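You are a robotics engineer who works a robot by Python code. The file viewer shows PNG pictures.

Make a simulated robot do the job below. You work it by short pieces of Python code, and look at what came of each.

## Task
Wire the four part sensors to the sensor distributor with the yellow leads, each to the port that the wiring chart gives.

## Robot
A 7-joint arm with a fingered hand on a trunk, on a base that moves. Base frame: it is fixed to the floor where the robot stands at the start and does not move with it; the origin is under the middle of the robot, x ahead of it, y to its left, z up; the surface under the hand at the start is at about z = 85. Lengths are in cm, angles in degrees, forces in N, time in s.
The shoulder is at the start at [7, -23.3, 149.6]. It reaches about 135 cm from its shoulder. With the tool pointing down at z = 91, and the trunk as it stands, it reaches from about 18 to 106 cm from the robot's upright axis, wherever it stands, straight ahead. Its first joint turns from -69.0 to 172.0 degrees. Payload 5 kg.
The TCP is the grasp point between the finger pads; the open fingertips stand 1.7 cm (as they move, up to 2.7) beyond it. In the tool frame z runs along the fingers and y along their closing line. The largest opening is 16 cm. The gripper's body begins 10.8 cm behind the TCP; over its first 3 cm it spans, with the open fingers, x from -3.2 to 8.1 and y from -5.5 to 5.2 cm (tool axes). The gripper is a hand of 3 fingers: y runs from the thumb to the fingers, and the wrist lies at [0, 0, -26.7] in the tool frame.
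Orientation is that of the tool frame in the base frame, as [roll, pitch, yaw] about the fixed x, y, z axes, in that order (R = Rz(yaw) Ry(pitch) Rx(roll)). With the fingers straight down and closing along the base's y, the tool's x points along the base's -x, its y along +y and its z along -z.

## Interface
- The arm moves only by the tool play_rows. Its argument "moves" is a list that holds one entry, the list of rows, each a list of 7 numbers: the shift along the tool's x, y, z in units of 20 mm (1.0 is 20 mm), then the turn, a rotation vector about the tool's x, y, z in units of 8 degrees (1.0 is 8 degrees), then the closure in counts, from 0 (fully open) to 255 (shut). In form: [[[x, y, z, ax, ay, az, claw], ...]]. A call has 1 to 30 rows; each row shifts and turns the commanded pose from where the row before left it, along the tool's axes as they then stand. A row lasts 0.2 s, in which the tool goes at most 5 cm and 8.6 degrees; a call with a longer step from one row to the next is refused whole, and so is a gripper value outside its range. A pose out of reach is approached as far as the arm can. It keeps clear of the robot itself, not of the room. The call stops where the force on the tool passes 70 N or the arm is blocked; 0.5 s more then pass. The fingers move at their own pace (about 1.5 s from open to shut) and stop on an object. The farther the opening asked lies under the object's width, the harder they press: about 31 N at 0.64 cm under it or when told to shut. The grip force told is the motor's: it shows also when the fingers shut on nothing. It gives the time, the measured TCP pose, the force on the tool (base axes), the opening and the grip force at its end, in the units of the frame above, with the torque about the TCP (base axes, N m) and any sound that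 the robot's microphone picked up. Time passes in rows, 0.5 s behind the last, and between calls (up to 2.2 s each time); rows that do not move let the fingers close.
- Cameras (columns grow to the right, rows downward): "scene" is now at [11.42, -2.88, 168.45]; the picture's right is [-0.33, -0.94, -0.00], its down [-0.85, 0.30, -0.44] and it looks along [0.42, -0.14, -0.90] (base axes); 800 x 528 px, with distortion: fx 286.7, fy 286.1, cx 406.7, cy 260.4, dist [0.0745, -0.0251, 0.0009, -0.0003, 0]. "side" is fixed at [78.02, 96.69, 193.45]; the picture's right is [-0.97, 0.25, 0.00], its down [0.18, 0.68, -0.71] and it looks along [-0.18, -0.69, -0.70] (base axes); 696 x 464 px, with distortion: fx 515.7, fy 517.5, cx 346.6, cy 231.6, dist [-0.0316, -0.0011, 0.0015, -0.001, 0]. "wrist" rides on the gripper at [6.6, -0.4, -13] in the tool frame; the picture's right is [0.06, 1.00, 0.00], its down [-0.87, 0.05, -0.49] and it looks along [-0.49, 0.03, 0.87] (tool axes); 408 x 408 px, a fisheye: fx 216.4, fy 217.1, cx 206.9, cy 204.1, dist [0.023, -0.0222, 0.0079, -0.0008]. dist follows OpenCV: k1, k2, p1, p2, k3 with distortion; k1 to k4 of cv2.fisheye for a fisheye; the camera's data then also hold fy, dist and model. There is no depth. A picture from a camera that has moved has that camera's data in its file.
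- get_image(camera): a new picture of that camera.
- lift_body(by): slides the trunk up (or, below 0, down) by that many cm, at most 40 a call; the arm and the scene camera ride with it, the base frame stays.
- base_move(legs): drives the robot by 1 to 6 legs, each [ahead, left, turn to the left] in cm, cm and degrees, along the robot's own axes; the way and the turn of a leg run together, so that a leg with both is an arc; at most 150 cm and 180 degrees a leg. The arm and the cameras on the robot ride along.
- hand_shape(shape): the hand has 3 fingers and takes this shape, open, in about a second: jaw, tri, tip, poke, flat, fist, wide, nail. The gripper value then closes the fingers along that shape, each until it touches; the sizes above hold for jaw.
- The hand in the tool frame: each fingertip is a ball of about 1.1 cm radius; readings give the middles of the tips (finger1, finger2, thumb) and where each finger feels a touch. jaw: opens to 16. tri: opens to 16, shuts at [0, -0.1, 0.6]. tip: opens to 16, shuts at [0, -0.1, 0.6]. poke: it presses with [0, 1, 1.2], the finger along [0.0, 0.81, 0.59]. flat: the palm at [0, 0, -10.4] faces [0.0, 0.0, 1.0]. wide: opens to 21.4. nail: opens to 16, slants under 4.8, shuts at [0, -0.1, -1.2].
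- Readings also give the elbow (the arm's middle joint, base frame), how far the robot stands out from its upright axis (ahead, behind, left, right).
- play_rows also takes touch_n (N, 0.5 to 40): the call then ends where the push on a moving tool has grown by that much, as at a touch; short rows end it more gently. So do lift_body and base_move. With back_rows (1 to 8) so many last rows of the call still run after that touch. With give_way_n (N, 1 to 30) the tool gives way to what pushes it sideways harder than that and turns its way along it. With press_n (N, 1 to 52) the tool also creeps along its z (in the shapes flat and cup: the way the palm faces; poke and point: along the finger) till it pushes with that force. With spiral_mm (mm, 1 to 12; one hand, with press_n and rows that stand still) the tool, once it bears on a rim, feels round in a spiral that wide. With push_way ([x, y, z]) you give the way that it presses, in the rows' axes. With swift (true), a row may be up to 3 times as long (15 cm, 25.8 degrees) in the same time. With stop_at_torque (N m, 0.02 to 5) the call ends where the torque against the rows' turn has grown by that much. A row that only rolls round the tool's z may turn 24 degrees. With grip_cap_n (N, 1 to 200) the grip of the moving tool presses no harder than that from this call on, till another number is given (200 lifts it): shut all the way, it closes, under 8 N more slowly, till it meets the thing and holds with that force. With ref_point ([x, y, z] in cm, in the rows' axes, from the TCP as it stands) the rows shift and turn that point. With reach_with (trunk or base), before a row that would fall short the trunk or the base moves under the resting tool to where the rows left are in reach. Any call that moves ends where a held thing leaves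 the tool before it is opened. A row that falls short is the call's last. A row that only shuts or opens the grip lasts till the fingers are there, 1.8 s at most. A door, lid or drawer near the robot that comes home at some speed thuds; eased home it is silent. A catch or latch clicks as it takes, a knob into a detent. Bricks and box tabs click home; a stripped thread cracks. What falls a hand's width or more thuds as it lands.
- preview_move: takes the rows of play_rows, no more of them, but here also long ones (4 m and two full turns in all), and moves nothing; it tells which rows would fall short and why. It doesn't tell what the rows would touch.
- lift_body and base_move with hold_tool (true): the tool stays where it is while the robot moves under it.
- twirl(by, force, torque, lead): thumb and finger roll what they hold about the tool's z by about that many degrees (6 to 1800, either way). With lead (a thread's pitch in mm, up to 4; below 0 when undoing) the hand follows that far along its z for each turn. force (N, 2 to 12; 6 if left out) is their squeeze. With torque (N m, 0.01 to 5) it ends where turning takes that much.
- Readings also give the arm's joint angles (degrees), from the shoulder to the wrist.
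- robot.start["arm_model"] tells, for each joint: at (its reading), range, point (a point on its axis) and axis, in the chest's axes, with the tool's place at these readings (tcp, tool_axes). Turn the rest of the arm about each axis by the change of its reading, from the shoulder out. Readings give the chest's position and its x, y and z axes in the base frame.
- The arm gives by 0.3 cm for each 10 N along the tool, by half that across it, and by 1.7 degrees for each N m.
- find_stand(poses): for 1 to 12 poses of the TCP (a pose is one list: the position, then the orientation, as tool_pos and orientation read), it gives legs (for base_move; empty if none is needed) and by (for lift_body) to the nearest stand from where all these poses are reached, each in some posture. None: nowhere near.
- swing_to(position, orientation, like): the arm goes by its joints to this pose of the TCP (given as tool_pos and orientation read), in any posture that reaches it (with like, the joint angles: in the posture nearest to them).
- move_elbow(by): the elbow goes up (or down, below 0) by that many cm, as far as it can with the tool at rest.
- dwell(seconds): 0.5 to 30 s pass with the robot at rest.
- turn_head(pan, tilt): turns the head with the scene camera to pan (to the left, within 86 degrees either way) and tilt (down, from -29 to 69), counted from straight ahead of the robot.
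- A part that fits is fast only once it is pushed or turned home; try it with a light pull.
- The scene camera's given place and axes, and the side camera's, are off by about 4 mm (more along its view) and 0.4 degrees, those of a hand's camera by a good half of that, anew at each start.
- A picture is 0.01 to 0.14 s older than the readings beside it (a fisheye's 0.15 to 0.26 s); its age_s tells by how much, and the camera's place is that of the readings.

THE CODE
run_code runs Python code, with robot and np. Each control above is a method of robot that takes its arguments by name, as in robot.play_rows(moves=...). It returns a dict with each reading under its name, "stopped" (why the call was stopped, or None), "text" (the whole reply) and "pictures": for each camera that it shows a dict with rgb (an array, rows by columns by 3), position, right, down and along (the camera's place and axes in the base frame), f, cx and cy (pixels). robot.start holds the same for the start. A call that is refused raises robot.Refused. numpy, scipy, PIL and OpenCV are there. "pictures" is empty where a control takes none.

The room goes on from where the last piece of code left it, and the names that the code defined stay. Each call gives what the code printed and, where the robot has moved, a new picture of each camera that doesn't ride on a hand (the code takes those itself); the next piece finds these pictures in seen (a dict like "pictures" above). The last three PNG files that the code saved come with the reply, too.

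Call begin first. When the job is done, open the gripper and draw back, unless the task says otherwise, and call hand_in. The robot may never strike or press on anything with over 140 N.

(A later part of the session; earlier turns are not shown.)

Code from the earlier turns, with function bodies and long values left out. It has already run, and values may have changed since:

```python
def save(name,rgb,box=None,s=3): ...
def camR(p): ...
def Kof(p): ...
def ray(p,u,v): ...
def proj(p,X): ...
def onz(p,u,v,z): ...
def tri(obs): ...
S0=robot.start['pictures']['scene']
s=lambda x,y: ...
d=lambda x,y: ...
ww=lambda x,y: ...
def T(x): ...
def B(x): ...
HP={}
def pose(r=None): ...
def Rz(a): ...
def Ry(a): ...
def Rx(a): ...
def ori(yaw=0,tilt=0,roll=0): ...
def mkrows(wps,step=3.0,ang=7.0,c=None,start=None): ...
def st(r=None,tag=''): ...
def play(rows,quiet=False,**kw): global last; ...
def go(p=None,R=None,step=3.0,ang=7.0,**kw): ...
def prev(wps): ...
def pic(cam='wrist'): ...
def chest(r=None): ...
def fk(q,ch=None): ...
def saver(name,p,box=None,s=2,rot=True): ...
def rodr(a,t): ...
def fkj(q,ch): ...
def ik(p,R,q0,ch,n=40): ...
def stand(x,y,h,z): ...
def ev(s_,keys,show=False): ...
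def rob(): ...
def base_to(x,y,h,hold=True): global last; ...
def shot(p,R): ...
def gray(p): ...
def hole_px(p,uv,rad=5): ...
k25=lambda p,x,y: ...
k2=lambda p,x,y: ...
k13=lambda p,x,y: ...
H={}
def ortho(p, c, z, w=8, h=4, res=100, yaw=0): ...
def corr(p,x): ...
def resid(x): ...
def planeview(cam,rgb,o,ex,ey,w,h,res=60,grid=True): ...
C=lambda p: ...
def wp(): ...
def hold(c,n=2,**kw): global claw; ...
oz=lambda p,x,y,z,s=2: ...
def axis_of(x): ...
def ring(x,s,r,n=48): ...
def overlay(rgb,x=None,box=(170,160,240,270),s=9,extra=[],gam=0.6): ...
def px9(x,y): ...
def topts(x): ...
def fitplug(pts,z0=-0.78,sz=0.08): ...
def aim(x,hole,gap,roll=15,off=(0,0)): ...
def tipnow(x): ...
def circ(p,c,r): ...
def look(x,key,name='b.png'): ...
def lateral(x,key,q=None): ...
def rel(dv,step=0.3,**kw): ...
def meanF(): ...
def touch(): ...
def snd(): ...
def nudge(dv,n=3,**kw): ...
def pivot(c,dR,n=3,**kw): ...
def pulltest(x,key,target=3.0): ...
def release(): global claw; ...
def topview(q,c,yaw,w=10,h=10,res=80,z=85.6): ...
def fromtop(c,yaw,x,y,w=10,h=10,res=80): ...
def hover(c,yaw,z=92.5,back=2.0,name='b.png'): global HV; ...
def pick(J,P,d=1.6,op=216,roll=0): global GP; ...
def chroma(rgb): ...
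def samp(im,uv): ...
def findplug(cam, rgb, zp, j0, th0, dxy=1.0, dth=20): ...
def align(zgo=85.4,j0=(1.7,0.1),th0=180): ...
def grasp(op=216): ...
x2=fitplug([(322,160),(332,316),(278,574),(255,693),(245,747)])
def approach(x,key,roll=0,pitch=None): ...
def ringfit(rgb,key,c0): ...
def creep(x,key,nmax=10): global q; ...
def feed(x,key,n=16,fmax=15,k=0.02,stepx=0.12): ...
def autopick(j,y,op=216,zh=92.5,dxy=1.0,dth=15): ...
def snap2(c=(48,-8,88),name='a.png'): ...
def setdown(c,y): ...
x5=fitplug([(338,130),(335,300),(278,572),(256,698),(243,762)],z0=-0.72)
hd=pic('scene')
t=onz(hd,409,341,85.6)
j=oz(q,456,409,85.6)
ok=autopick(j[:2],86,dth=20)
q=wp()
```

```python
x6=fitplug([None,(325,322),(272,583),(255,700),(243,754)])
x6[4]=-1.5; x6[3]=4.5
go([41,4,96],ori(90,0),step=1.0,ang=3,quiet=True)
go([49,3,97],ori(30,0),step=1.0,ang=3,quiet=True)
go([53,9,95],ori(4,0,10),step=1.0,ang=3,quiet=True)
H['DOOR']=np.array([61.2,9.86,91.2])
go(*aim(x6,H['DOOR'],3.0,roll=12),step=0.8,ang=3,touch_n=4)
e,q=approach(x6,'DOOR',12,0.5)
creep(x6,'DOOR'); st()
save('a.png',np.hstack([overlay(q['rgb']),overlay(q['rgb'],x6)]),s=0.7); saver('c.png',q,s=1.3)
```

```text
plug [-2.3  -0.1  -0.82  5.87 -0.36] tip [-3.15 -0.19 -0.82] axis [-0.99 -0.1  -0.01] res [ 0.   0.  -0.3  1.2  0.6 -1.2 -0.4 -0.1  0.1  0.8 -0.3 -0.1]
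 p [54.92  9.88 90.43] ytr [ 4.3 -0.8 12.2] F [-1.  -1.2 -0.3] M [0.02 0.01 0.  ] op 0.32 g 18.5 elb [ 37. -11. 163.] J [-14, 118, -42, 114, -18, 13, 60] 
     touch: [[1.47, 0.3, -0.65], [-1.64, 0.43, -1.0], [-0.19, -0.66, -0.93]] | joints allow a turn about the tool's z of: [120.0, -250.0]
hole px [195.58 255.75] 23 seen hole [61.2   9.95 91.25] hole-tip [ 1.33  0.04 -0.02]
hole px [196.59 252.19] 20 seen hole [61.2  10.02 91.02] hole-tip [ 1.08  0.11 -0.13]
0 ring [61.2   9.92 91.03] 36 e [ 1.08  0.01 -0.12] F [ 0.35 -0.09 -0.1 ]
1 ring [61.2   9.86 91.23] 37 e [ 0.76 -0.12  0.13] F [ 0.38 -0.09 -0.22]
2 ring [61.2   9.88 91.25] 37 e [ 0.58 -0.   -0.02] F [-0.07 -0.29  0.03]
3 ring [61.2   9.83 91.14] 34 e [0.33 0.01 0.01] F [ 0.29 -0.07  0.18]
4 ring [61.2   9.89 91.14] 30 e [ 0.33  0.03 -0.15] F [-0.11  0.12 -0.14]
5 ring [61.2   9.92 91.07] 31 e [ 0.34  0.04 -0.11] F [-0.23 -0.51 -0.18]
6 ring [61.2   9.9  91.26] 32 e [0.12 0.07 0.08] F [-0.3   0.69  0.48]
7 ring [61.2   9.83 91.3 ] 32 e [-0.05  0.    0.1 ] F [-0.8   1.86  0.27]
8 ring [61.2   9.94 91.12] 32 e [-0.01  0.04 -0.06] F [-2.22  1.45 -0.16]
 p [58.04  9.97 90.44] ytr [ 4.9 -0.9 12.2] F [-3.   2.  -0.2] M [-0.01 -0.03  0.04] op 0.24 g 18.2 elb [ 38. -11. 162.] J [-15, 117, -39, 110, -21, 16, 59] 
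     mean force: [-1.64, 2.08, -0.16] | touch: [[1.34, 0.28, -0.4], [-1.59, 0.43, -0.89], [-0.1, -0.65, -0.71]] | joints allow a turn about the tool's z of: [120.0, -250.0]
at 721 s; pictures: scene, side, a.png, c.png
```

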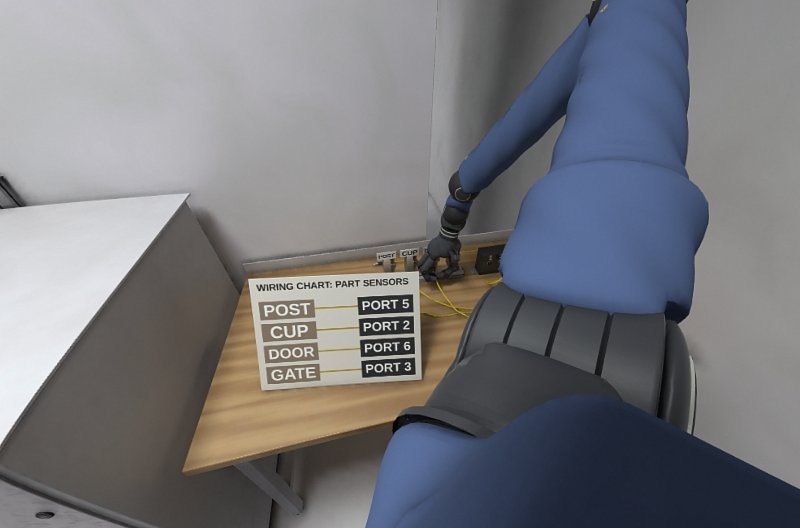

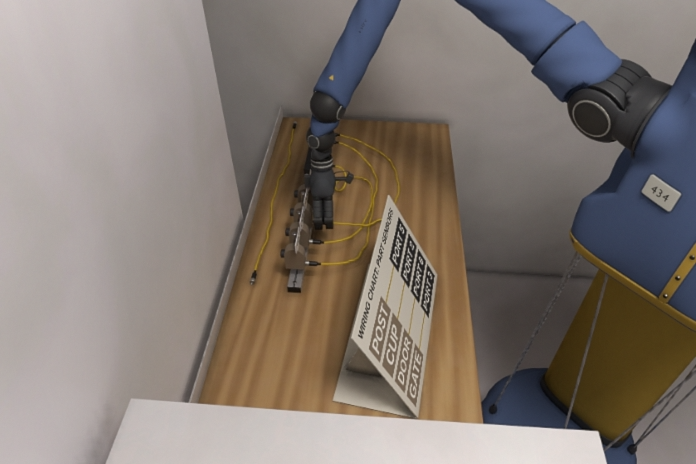

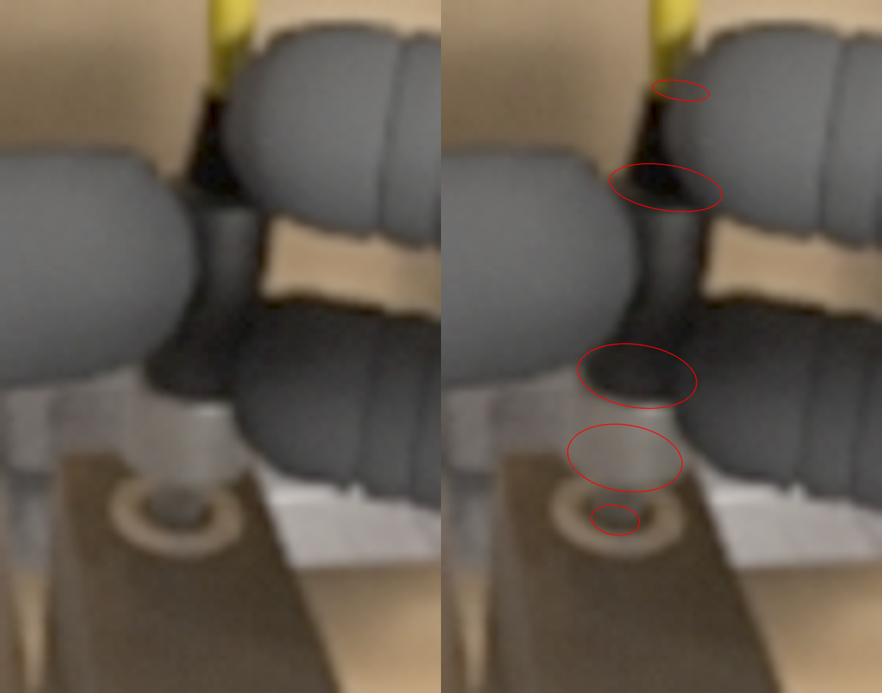

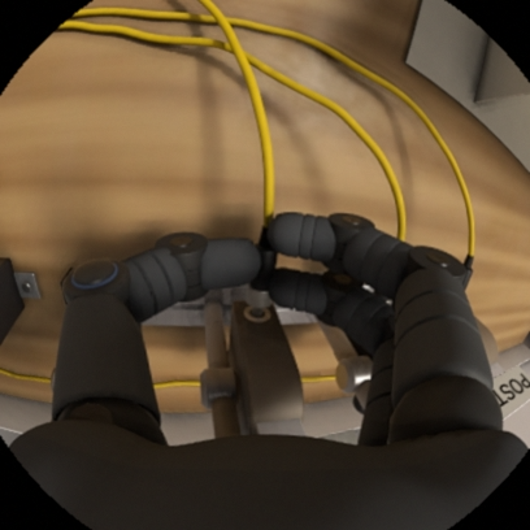

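```python
print(pivot(tipnow(x6),Ry(1.5)))
ok=feed(x6,'DOOR',n=16); print(ok)
if ok: pulltest(x6,'DOOR')
q=wp(); save('a.png',np.hstack([overlay(q['rgb']),overlay(q['rgb'],x6)]),s=0.6)
```

```text
[-1.27  0.38 -1.18]
0 F [-2.8  0.4 -0.8] d [0.15 0.08 0.05] My -0.0 op 0.25 tz [-0.42, -0.85, -0.7] []
1 F [-5.2 -0.2 -0.4] d [0.28 0.04 0.08] My -0.03 op 0.23 tz [-0.41, -0.94, -0.71] []
2 F [-6.  -0.3 -0.1] d [ 0.26  0.1  -0.14] My -0.03 op 0.23 tz [-0.34, -0.94, -0.71] []
3 F [-7.3 -0.2  0.2] d [ 0.31  0.09 -0.15] My -0.07 op 0.22 tz [-0.43, -0.86, -0.68] []
4 F [-9.3 -0.2  0.7] d [ 0.38  0.1  -0.08] My -0.08 op 0.22 tz [-0.3, -0.96, -0.65] []
5 F [-12.1  -0.2   0.9] d [ 0.53  0.1  -0.03] My -0.09 op 0.23 tz [-0.34, -1.04, -0.72] []
6 F [-10.4  -0.8   0.6] d [0.72 0.12 0.05] My -0.09 op 0.22 tz [-0.4, -0.93, -0.71] ['heard: snap']
7 F [-10.1  -1.    0.8] d [0.72 0.12 0.04] My -0.05 op 0.22 tz [-0.38, -0.89, -0.72] []
8 F [-11.    0.4   1.4] d [0.98 0.01 0.07] My -0.11 op 0.22 tz [-0.38, -0.91, -0.68] []
True
0 F [-6.03 -0.03  0.85] tip-hole [0.98 0.02 0.08] []
1 F [-3.08 -0.03  0.14] tip-hole [0.97 0.01 0.1 ] []
2 F [ 1.01  0.76 -0.24] tip-hole [ 0.95 -0.02  0.12] []
3 F [ 4.91  0.99 -0.35] tip-hole [0.8  0.02 0.03] []
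at 734 s; pictures: scene, side, a.png
```

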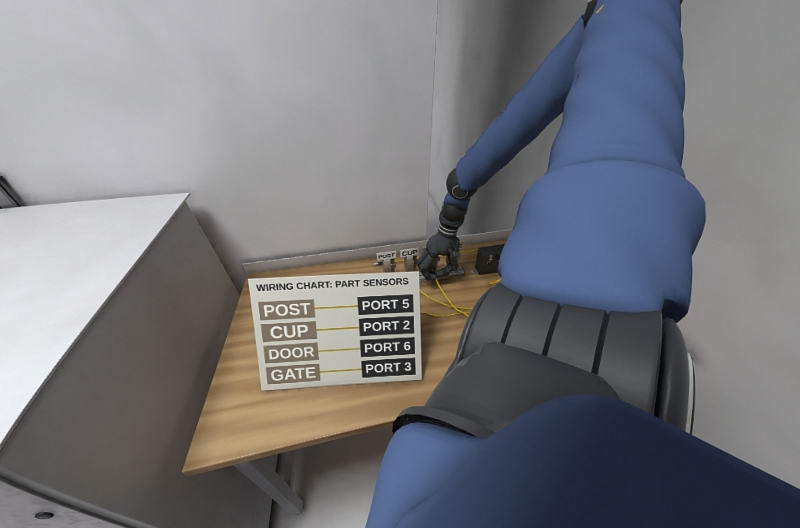

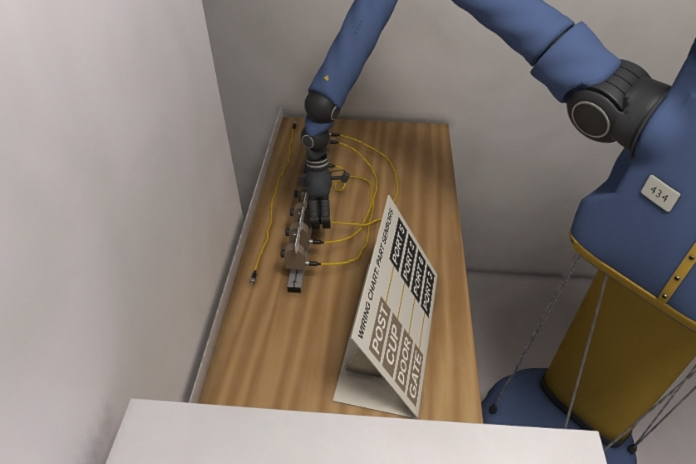

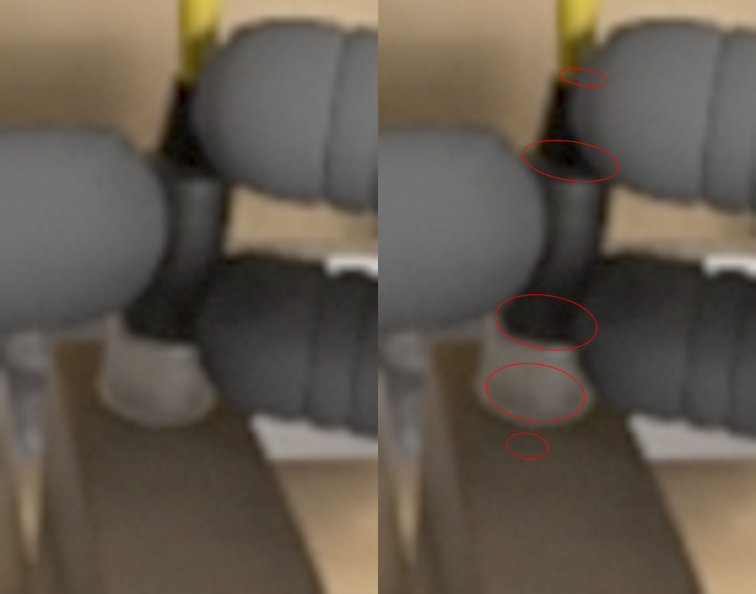

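```python
def repush(target=11):
    F=meanF()
    for i in range(8):
        F=nudge([float(np.clip((target+1+F[0])*0.025,0.03,0.2)),np.clip(0.02*F[1],-.1,.1),np.clip(0.02*F[2],-.1,.1)])
        if snd(): print(snd())
        if F[0]<-target: break
    print('repush',F)
    for i in range(6):
        F=nudge([-float(np.clip(-F[0]*0.022,0.03,0.2)),0,0])
        if F[0]>-3: break
    print('relaxed',F)
def release2():
    hold(216,3,quiet=True)
    p,R=pose(); go(p+[-0.4,0,0],R,quiet=True); p,R=pose(); go(p-R[:,2]*4+[-1,0,0],R,step=0.8)
repush(); release2()
go([53,4,104],ori(0,0),quiet=True)
go([58,-25,108],ori(-50,0))
def toT(p):
    p=dict(p)
    for k in ('position','right','down','along'): p[k]=T(p[k])
    return p
hd=pic('scene'); S0T=toT(S0); S1T=toT(HP[(-19,45)])
def bear(obs):
    A=[];b=[]
    for p,u,v in obs:
        d_=ray(p,u,v); n=np.array([-d_[1],d_[0]]); n/=np.linalg.norm(n); A.append(n); b.append(n@p['position'][:2])
    return np.linalg.lstsq(np.array(A),np.array(b),rcond=None)[0]
print('wall corner',bear([(S1T,391,270),(hd,429,200)]))
print('wall by cabinet',tri([(S1T,118,221),(hd,190,194)]))
```

```text
repush [-12.31   0.31   0.77]
relaxed [-2.91 -0.61  0.13]
 p [57.81  9.14 94.41] ytr [ 4.9 -2.4 12.1] F [-0.   0.9  0.8] M [-0.02 -0.02  0.  ] op 2.34 g 0.0 elb [ 36. -10. 165.] J [-12, 121, -41, 111, -21, 20, 60] 
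     joints allow a turn about the tool's z of: [120.0, -250.0]
 p [ 58.03 -24.83 107.74] ytr [-50.2  -0.2   0.1] F [0.2 0.1 0.1] M [ 0.02 -0.03 -0.02] op 2.33 g 0.1 elb [ 25. -15. 173.] J [8, 130, -72, 98, -26, 32, 91] 
     joints allow a turn about the tool's z of: [100.0, -300.0]
wall corner [79.61  5.84]
wall by cabinet (array([ 80.62,  80.22, 119.83]), [[-0.1, -0.1], [0.1, 0.1]])
at 751 s; pictures: scene, side
```

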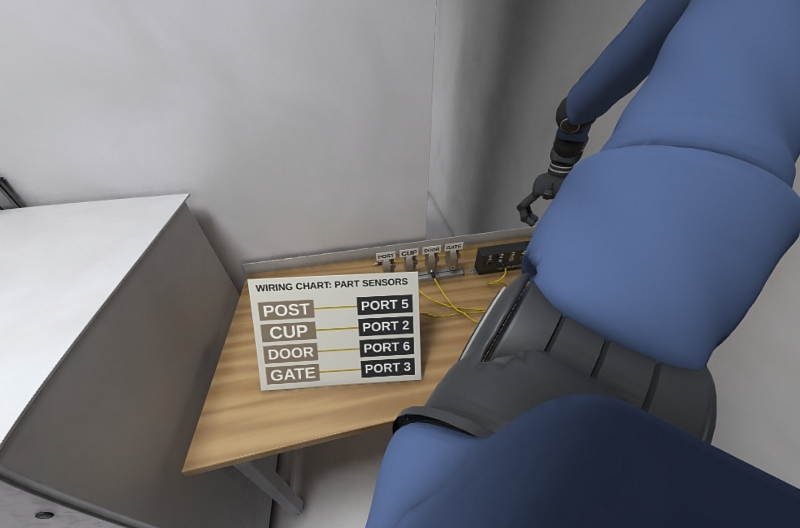

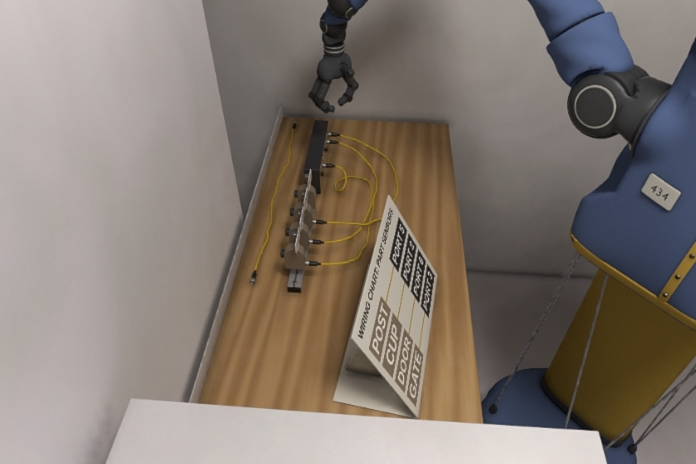

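```python
base_to(-20,27,42)
last=robot.hand_shape(shape='jaw'); claw=0
go([66,-40,106],ori(-90,0))
go([69.6,-46,99],ori(-90,0),step=1.5,touch_n=4)
print(last['fingertips'])
robot.dwell(seconds=0.5); q=wp(); saver('c.png',q,s=1.8)
print(findplug(q,q['rgb'],85.6,(75.7,-45),-90))
```

```text
base p [ 58.07 -24.79 107.76] ytr [-50.   -0.1   0. ] F [-0.4  0.8 -0.2] M [-0.    0.03 -0.02] op 2.33 g 0.1 elb [ 27. -20. 176.] J [9, 134, -71, 108, -26, 27, 95] 
   stand [-20.11  27.22  42.7  139.7 ]
 p [ 65.92 -40.02 105.86] ytr [-90.1  -0.1   0.1] F [ 0.4 -0.2  0.4] M [-0.04 -0.01  0.  ] op 15.94 g 0.0 elb [ 30. -25. 167.] J [15, 123, -75, 84, -34, 37, 120] 
     joints allow a turn about the tool's z of: [70.0, -350.0]
 p [ 69.74 -45.88  98.94] ytr [-90.1  -0.    0.1] F [ 0.1  0.3 -0.6] M [ 0.02 -0.    0.01] op 15.94 g 0.1 elb [ 34. -26. 159.] J [12, 114, -77, 70, -31, 40, 117] 
     joints allow a turn about the tool's z of: [80.0, -350.0]
[[1.52, 9.1, 0.7], [-1.5, 9.12, 0.68], [0.03, -9.15, 0.48]]
(array([ 75.9 , -44.72, -89.49]), np.float64(-0.3184398412704468), np.float64(-0.03999999999999937))
at 761 s; pictures: scene, side, c.png
```

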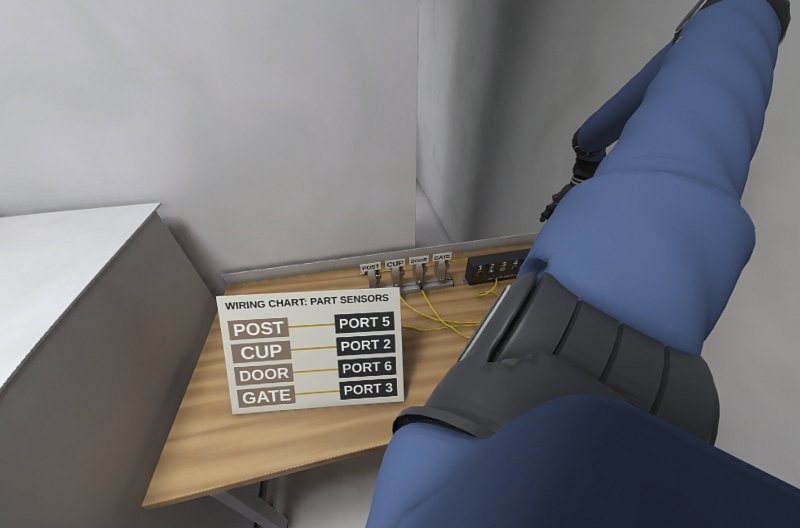

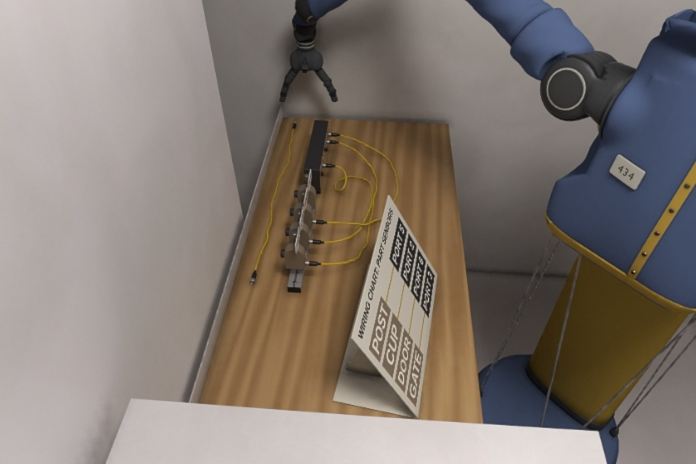

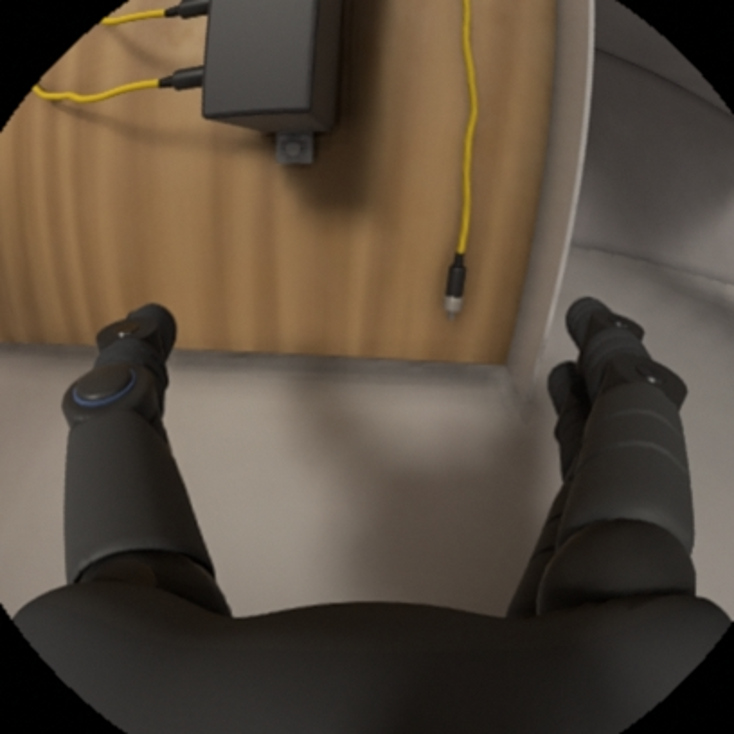

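```python
go([69.5,-46.4,89],ori(-90,0),step=1.0,touch_n=3,quiet=True)
if not last['stopped']: go([69.5,-46.4,86.6],ori(-90,0),step=0.3,touch_n=2.5)
st()
if pose()[0][2]<87.1:
    rel([0,0,0.12],quiet=True)
    rel([-7.3,0,0],step=0.4,touch_n=6)
    rel([0.8,0,0],quiet=True); rel([0,0,6],step=1,quiet=True)
    go([69,-45,97],ori(-90,0),step=1.5)
    robot.dwell(seconds=0.5); q=wp(); saver('c.png',q,s=1.5)
    v,sc,s0=findplug(q,q['rgb'],85.6,(70,-44.5),-95,1.5,25); print(v,sc)
```

```text
p [ 69.58 -46.27  86.69] ytr [-89.8  -0.    0. ] F [ 0.3 -0.1  1.4] M [ 0.04 -0.04  0.02] op 15.95 g 0.0 elb [ 37. -27. 149.] J [14, 104, -82, 64, -28, 37, 117] 
     joints allow a turn about the tool's z of: [70.0, -340.0]
 p [ 69.58 -46.27  86.69] ytr [-89.8  -0.    0. ] F [ 0.3 -0.1  1.4] M [ 0.04 -0.04  0.02] op 15.95 g 0.0 elb [ 37. -27. 149.] J [14, 104, -82, 64, -28, 37, 117] 
     joints allow a turn about the tool's z of: [70.0, -340.0]
 p [ 62.53 -46.42  86.72] ytr [-89.8  -0.    0. ] F [0.2 1.2 0.8] M [ 0.01 -0.02  0.04] op 15.94 g 0.1 elb [ 34. -28. 154.] J [17, 109, -91, 75, -19, 32, 122] 
     joints allow a turn about the tool's z of: [80.0, -340.0]
 p [ 69.06 -44.97  96.92] ytr [-89.8  -0.   -0.1] F [-0.4  0.3 -0.4] M [-0.01  0.01  0.01] op 15.94 g 0.0 elb [ 35. -26. 158.] J [11, 113, -78, 72, -29, 39, 118] 
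     joints allow a turn about the tool's z of: [80.0, -350.0]
[  70.97  -44.56 -101.75] -0.34644269943237305
at 777 s; pictures: scene, side, c.png
```

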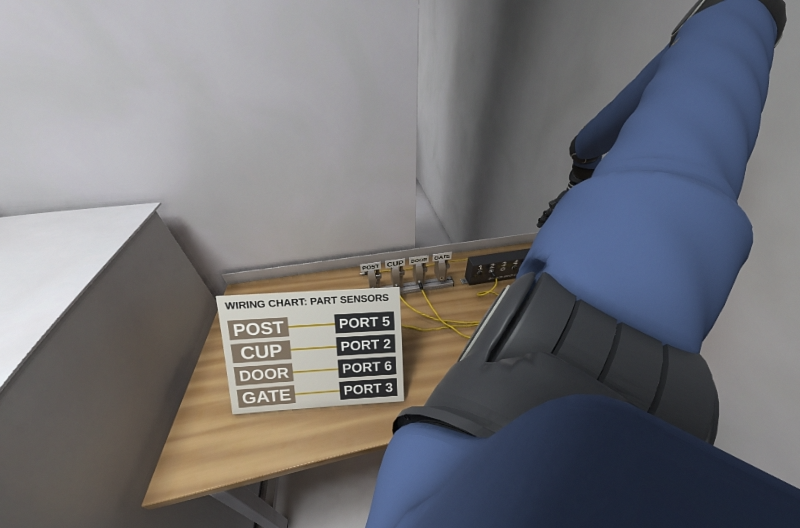

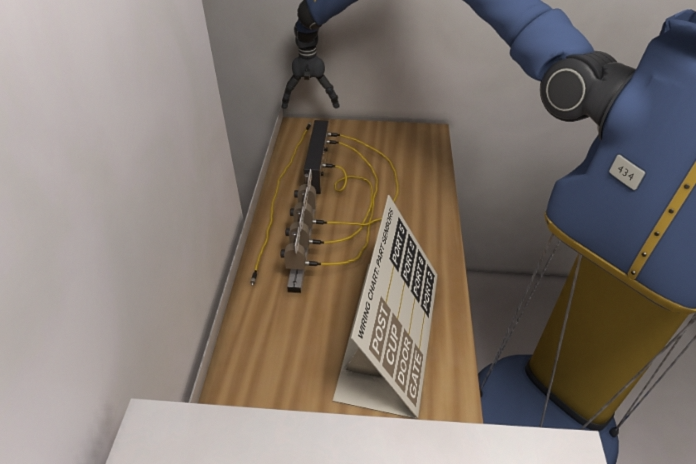

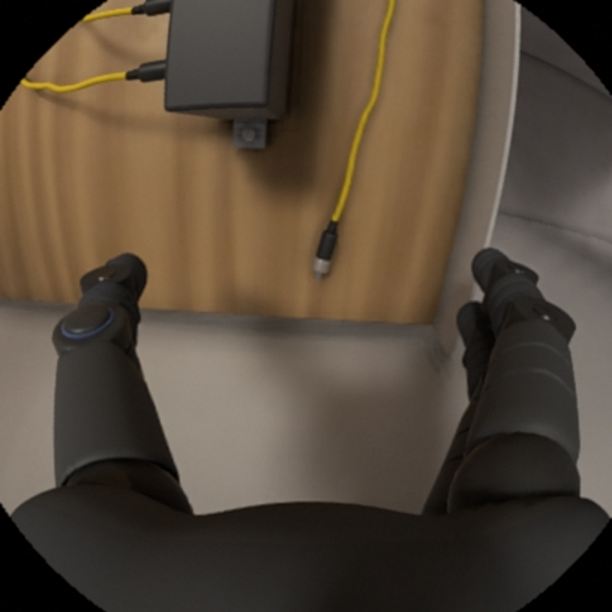

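```python
go([66,-41,103],ori(-95,0),quiet=True)
last=robot.hand_shape(shape='nail'); claw=0
hold(216,3,quiet=True)
ok=autopick(v[:2],v[2]); print(ok)
q=wp(); save('b.png',np.hstack([overlay(q['rgb']),overlay(q['rgb'],x2)]),s=0.6)
prev([([73,-42,100],ori(-95,0)),([74,-35,120],ori(-90,20)),([74,-26,138],ori(-75,45)),([72,-22,162],ori(-40,70)),([45,-30,162],ori(0,65))])
```

```text
hover [  71.02  -44.56 -101.92] -0.37 -0.06
  seen [  1.78   0.08 179.51] -0.46 -0.04
  seen [  1.87   0.03 181.  ] -0.46 -0.02
 p [ 70.78 -46.23  84.85] ytr [-100.8    0.3    0.2] F [1.1 0.3 4.9] M [ 0.03  0.01 -0.04] op 2.44 g 0.0 elb [ 38. -27. 147.] J [13, 102, -80, 61, -28, 37, 128] 
     mean force: [0.37, 0.14, 4.11] | touch: [[1.63, 1.73, -0.13], [-1.37, 1.7, -0.12], [-0.01, -2.38, -0.06]] | joints allow a turn about the tool's z of: [50.0, -350.0]
 p [ 70.77 -46.28  84.79] ytr [-100.8    0.3    0.2] F [ 0.5 -0.   3.3] M [-0.02 -0.02  0.03] op 0.71 g 5.0 elb [ 38. -27. 147.] J [13, 102, -81, 61, -28, 37, 128] 
     mean force: [0.4, -0.17, 3.68] | touch: [[1.47, 0.54, -0.84], [-1.52, 0.8, -0.69], [-0.11, -0.85, -1.02]] | joints allow a turn about the tool's z of: [50.0, -350.0]
 p [ 70.76 -46.36  87.72] ytr [-100.8    0.3    0.2] F [-0.5 -0.3 -0.5] M [-0.05  0.03 -0.01] op 0.66 g 5.2 elb [ 37. -26. 150.] J [13, 104, -80, 63, -29, 37, 127] 
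     touch: [[1.55, 0.32, -0.84], [-1.69, 0.36, -0.98], [-0.12, -0.68, -1.12]] | joints allow a turn about the tool's z of: [60.0, -350.0]
 p [ 70.88 -46.12  87.57] ytr [-100.8    0.3    0.1] F [0.1 0.  0.5] M [ 0.01 -0.03  0.  ] op 0.36 g 18.7 elb [ 37. -27. 150.] J [13, 104, -80, 63, -29, 37, 127] 
     mean force: [0.13, -0.06, -0.23] | touch: [[1.43, 0.47, -0.74], [-1.63, 0.39, -0.95], [-0.04, -0.63, -1.04]] | joints allow a turn about the tool's z of: [60.0, -350.0]
True
every row is in reach
fingertips at the last pose, as now bent (base frame): [[31.1, -41.7, 161.2], [32.4, -42.0, 163.9], [30.7, -44.3, 162.7]]
at 801 s; pictures: scene, side, b.png
```

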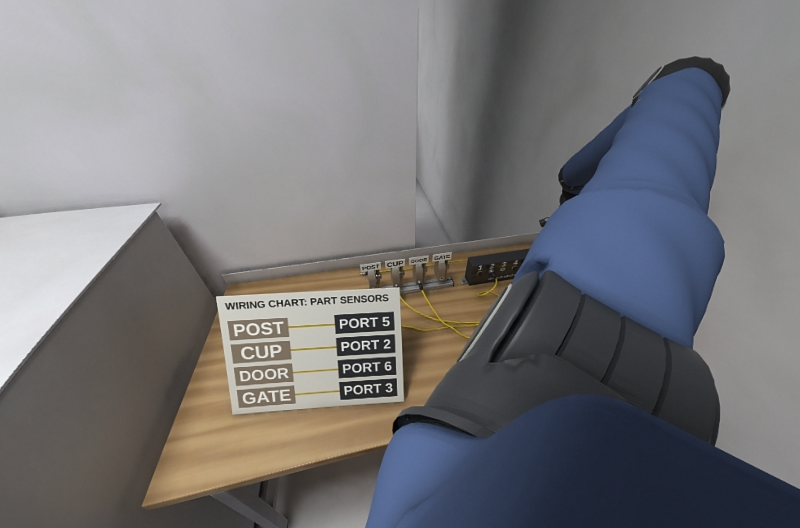

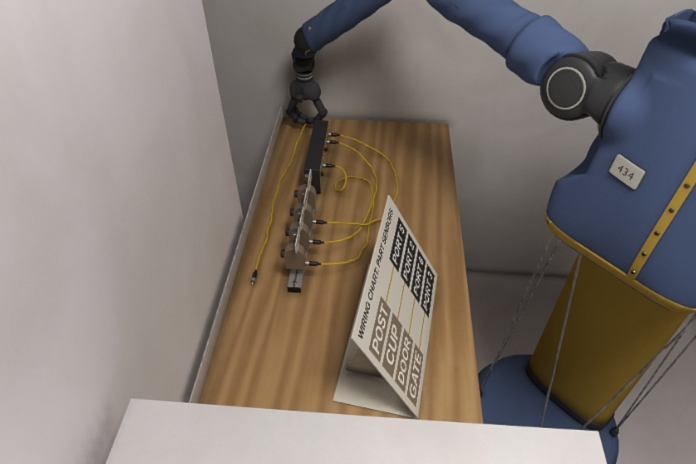

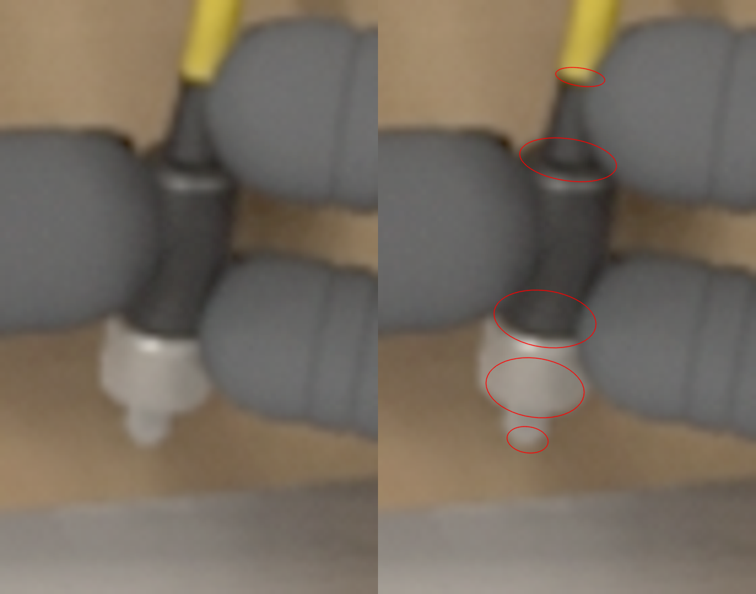

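```python
def safe():
    return (not last['stopped']) and T(last['elbow'])[1]>-43 and last['opening']>0.1
for p_,R_ in [([73,-45,100],ori(-95,10)),([74,-42,118],ori(-90,30)),([74,-34,134],ori(-85,45)),([74,-26,148],ori(-70,60))]:
    go(p_,R_,step=1.2,ang=3)
    if not safe(): print('HALT'); break
robot.dwell(seconds=1); s2=pic('side'); save('a.png',s2['rgb'][60:330,220:420],s=2.5)
```

```text
p [ 72.92 -45.22 100.08] ytr [-95.    9.6   0. ] F [-0.5 -0.4  1.4] M [ 0.03 -0.01  0.02] op 0.29 g 17.5 elb [ 36. -24. 159.] J [4, 113, -66, 70, -40, 32, 121] 
     touch: [[1.52, 0.26, -0.59], [-1.62, 0.39, -1.02], [-0.08, -0.6, -1.04]] | joints allow a turn about the tool's z of: [70.0, -360.0]
 p [ 73.81 -41.95 118.03] ytr [-89.7  29.8   0.1] F [ 0.4 -0.3 -0.9] M [-0.   -0.02 -0.01] op 0.29 g 17.6 elb [ 36. -15. 172.] J [-6, 128, -55, 82, -51, 20, 121] 
     touch: [[1.52, 0.31, -0.5], [-1.61, 0.37, -0.99], [-0.16, -0.64, -1.02]] | joints allow a turn about the tool's z of: [60.0, -350.0]
 p [ 73.93 -33.84 133.91] ytr [-85.4  45.2   0.2] F [1.2 0.4 0.2] M [-0.01  0.03 -0.03] op 0.29 g 18.6 elb [ 33.  -8. 180.] J [-7, 139, -44, 91, -66, 11, 121] 
     touch: [[1.55, 0.27, -0.66], [-1.61, 0.46, -1.04], [-0.22, -0.58, -0.86]] | joints allow a turn about the tool's z of: [50.0, -300.0]
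 p [ 74.01 -26.48 148.05] ytr [-70.5  59.9   0.4] F [-0.1  0.1  0.3] M [0.03 0.01 0.03] op 0.29 g 17.9 elb [ 26.  -8. 185.] J [0, 146, -35, 101, -76, -6, 114] 
     touch: [[1.51, 0.23, -0.57], [-1.66, 0.42, -1.01], [-0.2, -0.58, -0.92]] | joints allow a turn about the tool's z of: [60.0, -280.0]
at 816 s; pictures: scene, side, a.png
```

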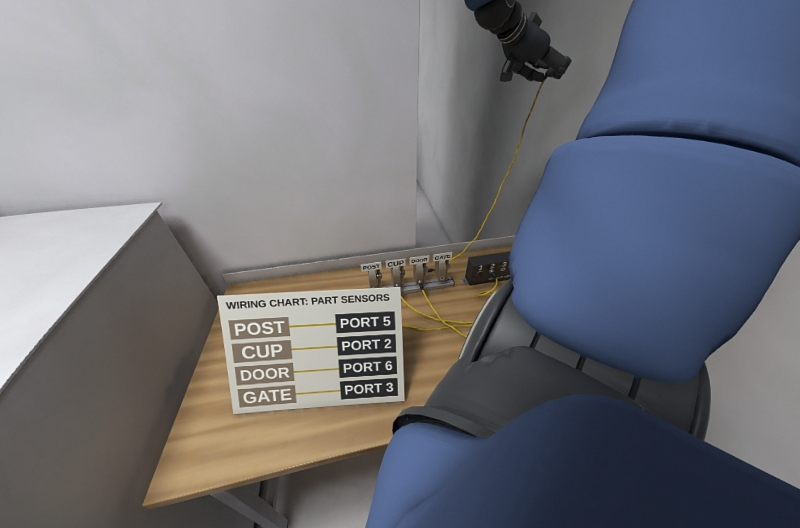

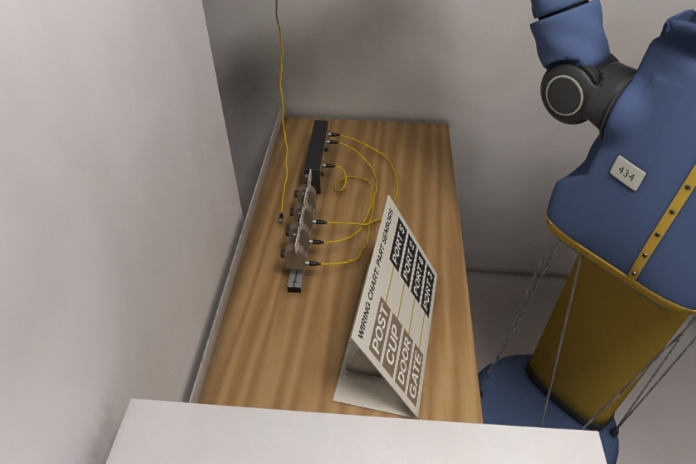

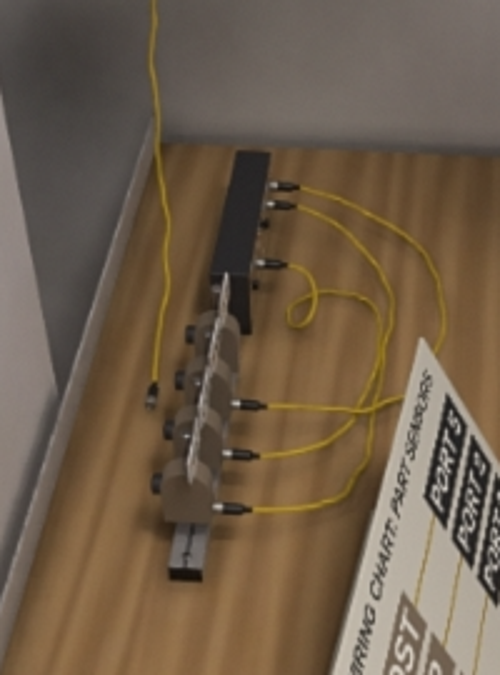

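```python
go([72,-20,152],ori(-50,65),step=0.8,ang=3)
last=robot.lift_body(by=14.5,touch_n=3); st()
robot.dwell(seconds=1.5); s1=pic('side')
prev([([71,-20,180],ori(-30,75)),([45,-28,178],ori(0,72))])
go([71,-20,180],ori(-30,75),step=0.8,ang=2)
robot.dwell(seconds=2); s2=pic('side'); save('a.png',np.hstack([s1['rgb'][30:300,220:420],s2['rgb'][30:300,220:420]]),s=2.2)
```

```text
p [ 71.93 -19.82 152.13] ytr [-49.3  64.7  -0.3] F [ 0.1 -0.3 -0.7] M [ 0.01  0.04 -0.01] op 0.29 g 18.0 elb [ 17. -15. 185.] J [15, 146, -32, 116, -73, -19, 103] 
     touch: [[1.42, 0.3, -0.48], [-1.55, 0.33, -0.99], [-0.16, -0.63, -0.91]] | joints allow a turn about the tool's z of: [70.0, -270.0]
 p [ 71.83 -19.95 166.47] ytr [-49.3  64.8  -0.3] F [ 0.2  0.5 -0.9] M [-0.03 -0.03  0.  ] op 0.33 g 18.1 elb [ 17. -15. 199.] J [15, 146, -32, 116, -73, -19, 103] 
     touch: [[1.47, 0.3, -0.54], [-1.66, 0.39, -0.93], [-0.19, -0.54, -0.89]]
every row is in reach
fingertips at the last pose, as now bent (base frame): [[32.7, -39.1, 176.9], [33.6, -39.3, 179.8], [32.1, -41.6, 178.4]]
 p [ 70.95 -19.8  180.15] ytr [-30.1  75.2   0. ] F [ 0.8 -0.4 -0.7] M [ 0.    0.   -0.01] op 0.29 g 18.0 elb [  8. -30. 187.] J [43, 138, -26, 116, -72, -30, 70] 
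     touch: [[1.5, 0.27, -0.48], [-1.59, 0.4, -1.01], [-0.2, -0.62, -0.76]] | joints allow a turn about the tool's z of: [100.0, -240.0]
at 837 s; pictures: scene, side, a.png
```

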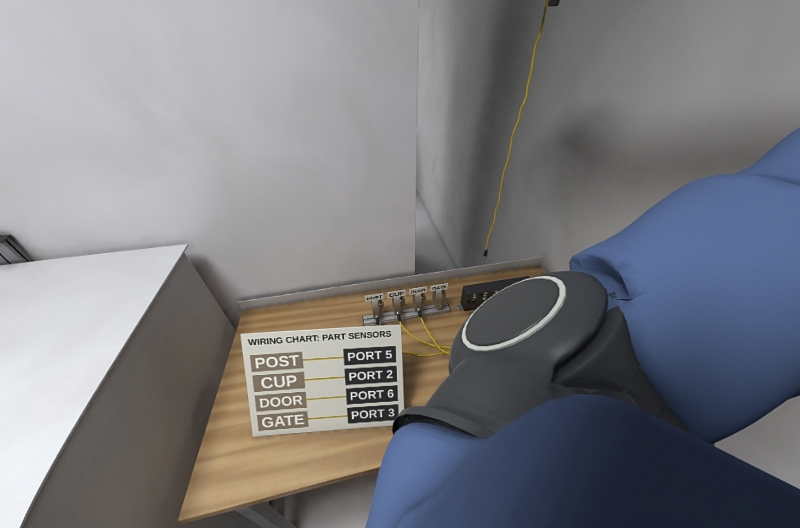

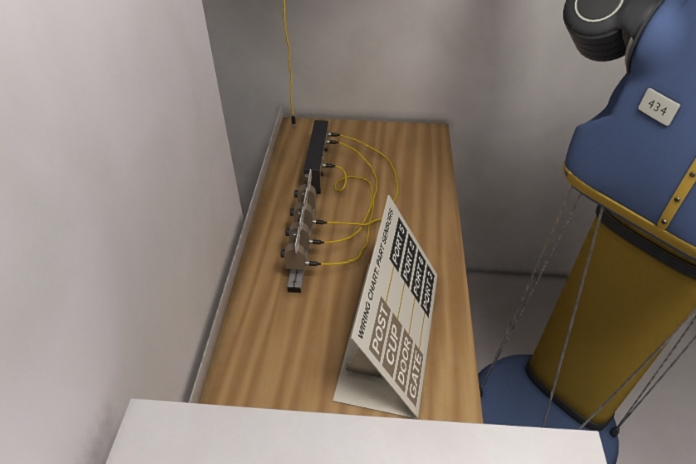

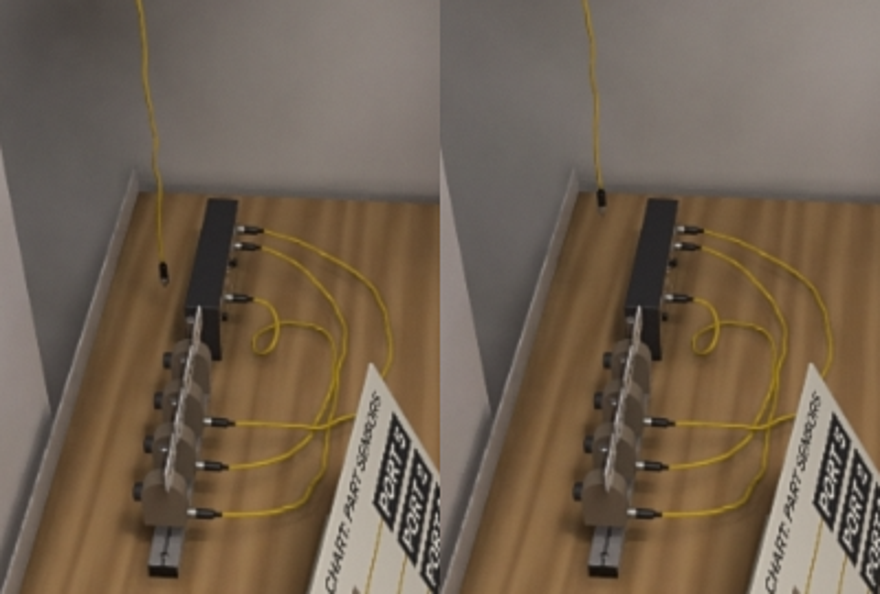

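```python
go([56,-26,178],ori(-20,60),step=0.8,ang=2)
if safe():
    go([52,-30,171],ori(-10,45),step=0.8,ang=2)
    base_to(-32,30,36)
prev([([29,-36,165],ori(0,30)),([29,-34,159],ori(5,30)),([30,-15,154],ori(20,30)),([33,-2,140],ori(25,20))])
robot.dwell(seconds=1)
```

```text
p [ 56.1  -26.13 177.86] ytr [-20.3  59.8   0.2] F [-0.3 -0.3 -0.7] M [-0.03 -0.03 -0.03] op 0.29 g 17.5 elb [ -6. -35. 178.] J [63, 147, -30, 119, -75, -4, 52] 
     touch: [[1.48, 0.25, -0.45], [-1.62, 0.41, -0.94], [-0.14, -0.62, -0.82]] | joints allow a turn about the tool's z of: [120.0, -220.0]
 p [ 51.89 -29.9  170.99] ytr [-10.1  45.1   0.6] F [ 0.6  0.1 -0.3] M [-0.01 -0.    0.01] op 0.3 g 17.6 elb [ -8. -37. 174.] J [69, 147, -36, 113, -80, 11, 35] 
     touch: [[1.5, 0.31, -0.46], [-1.56, 0.33, -1.02], [-0.17, -0.63, -0.83]] | joints allow a turn about the tool's z of: [130.0, -200.0]
base p [ 52.01 -29.81 170.95] ytr [-10.   45.1   0.4] F [ 0.5 -0.9 -0.8] M [ 0.   -0.01  0.  ] op 0.3 g 18.2 elb [-10. -36. 178.] J [55, 133, -32, 102, -74, 7, 33] 
     touch: [[1.57, 0.34, -0.39], [-1.55, 0.41, -1.0], [-0.22, -0.52, -0.74]]
   stand [-31.63  30.1   36.3  154.34]
would fall short: row 3, 4 (row 3: joint 2, 5 at its end (1 is at the shoulder); short by 1.9 cm and 1.0 degrees; another posture of the arm reaches the last pose; with reach_with the robot looks for a place from which the rows are in reach)
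fingertips at the last pose, as now bent (base frame): [[28.6, -11.6, 140.6], [31.4, -11.2, 141.5], [30.2, -14.0, 141.3]]
at 852 s; pictures: scene, side
```

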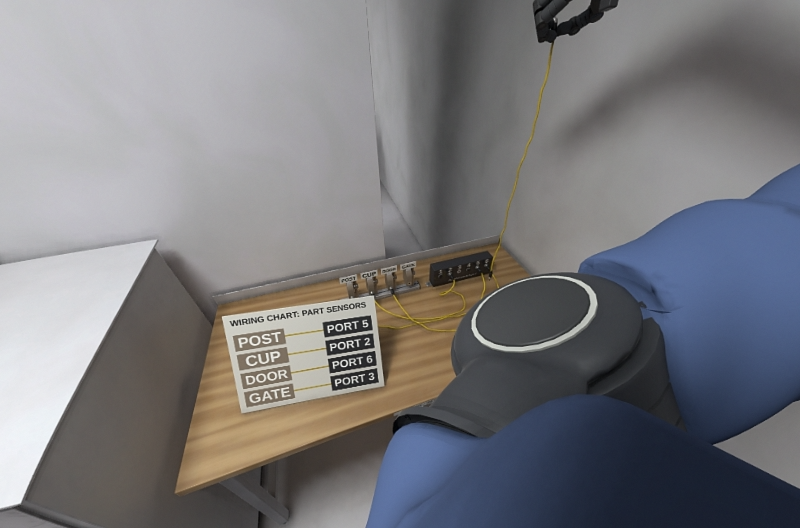

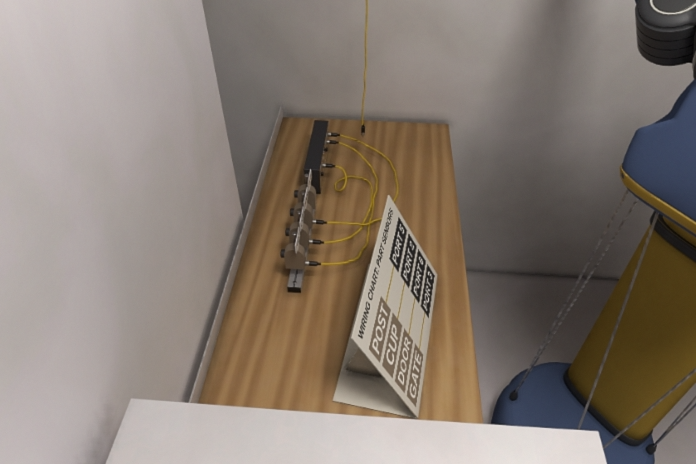

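```python
go([46,-32,169],ori(-5,42),step=0.8,ang=2)
base_to(-36,38,20)
prev([([29,-36,165],ori(0,35)),([29,-34,159],ori(5,35)),([30,-15,154],ori(20,30)),([33,-2,140],ori(25,20))])
sd=pic('side');hd=pic('scene')
```

```text
p [ 45.93 -32.16 169.21] ytr [-5.  41.9  0.3] F [-0.5 -0.1 -0.5] M [0.02 0.01 0.01] op 0.3 g 18.1 elb [-17. -36. 178.] J [59, 139, -37, 104, -72, 15, 27] 
     touch: [[1.5, 0.4, -0.41], [-1.57, 0.45, -1.11], [-0.19, -0.59, -0.74]] | joints allow a turn about the tool's z of: [140.0, -200.0]
base p [ 46.29 -31.55 169.04] ytr [-4.6 41.7  0.1] F [-0.1 -0.3 -0.2] M [ 0.01 -0.04 -0.01] op 0.3 g 17.7 elb [-18. -31. 181.] J [34, 124, -19, 92, -66, 16, 24] 
     touch: [[1.48, 0.3, -0.41], [-1.57, 0.34, -1.04], [-0.26, -0.65, -0.8]]
   stand [-36.34  37.97  20.1  154.42]
every row is in reach
fingertips at the last pose, as now bent (base frame): [[28.5, -11.6, 140.5], [31.4, -11.2, 141.4], [30.2, -14.1, 141.2]]
at 861 s; pictures: scene, side
```

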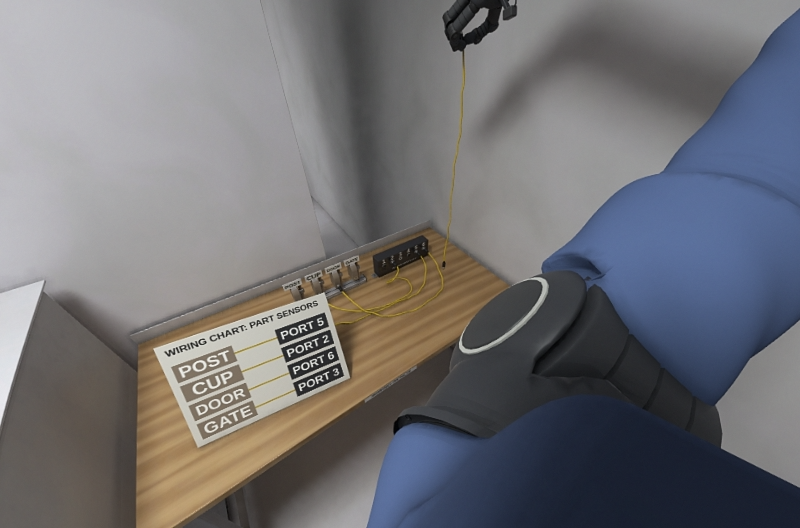

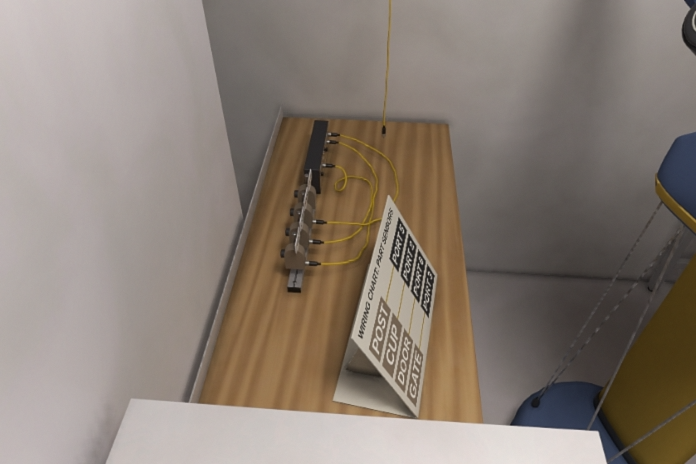

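```python
print(tri([(sd,384,131),(hd,444,264)]))
go([31,-38,166],ori(0,38),step=0.6,ang=2)
robot.dwell(seconds=3)
s2,hd=snap2((27,-38,90))
```

```text
(array([ 41.56, -30.85,  96.44]), [[-0.9, -2.4], [-0.4, 2.0]])
 p [ 30.64 -38.13 166.  ] ytr [ 0.  38.1 -0.2] F [ 0.1  0.6 -0.7] M [ 0.   -0.04  0.  ] op 0.29 g 18.1 elb [-32. -31. 178.] J [53, 131, -36, 98, -69, 24, 12] 
     touch: [[1.54, 0.29, -0.43], [-1.55, 0.4, -1.02], [-0.19, -0.58, -0.72]] | joints allow a turn about the tool's z of: [160.0, -190.0]
at 874 s; pictures: scene, side, a.png
```

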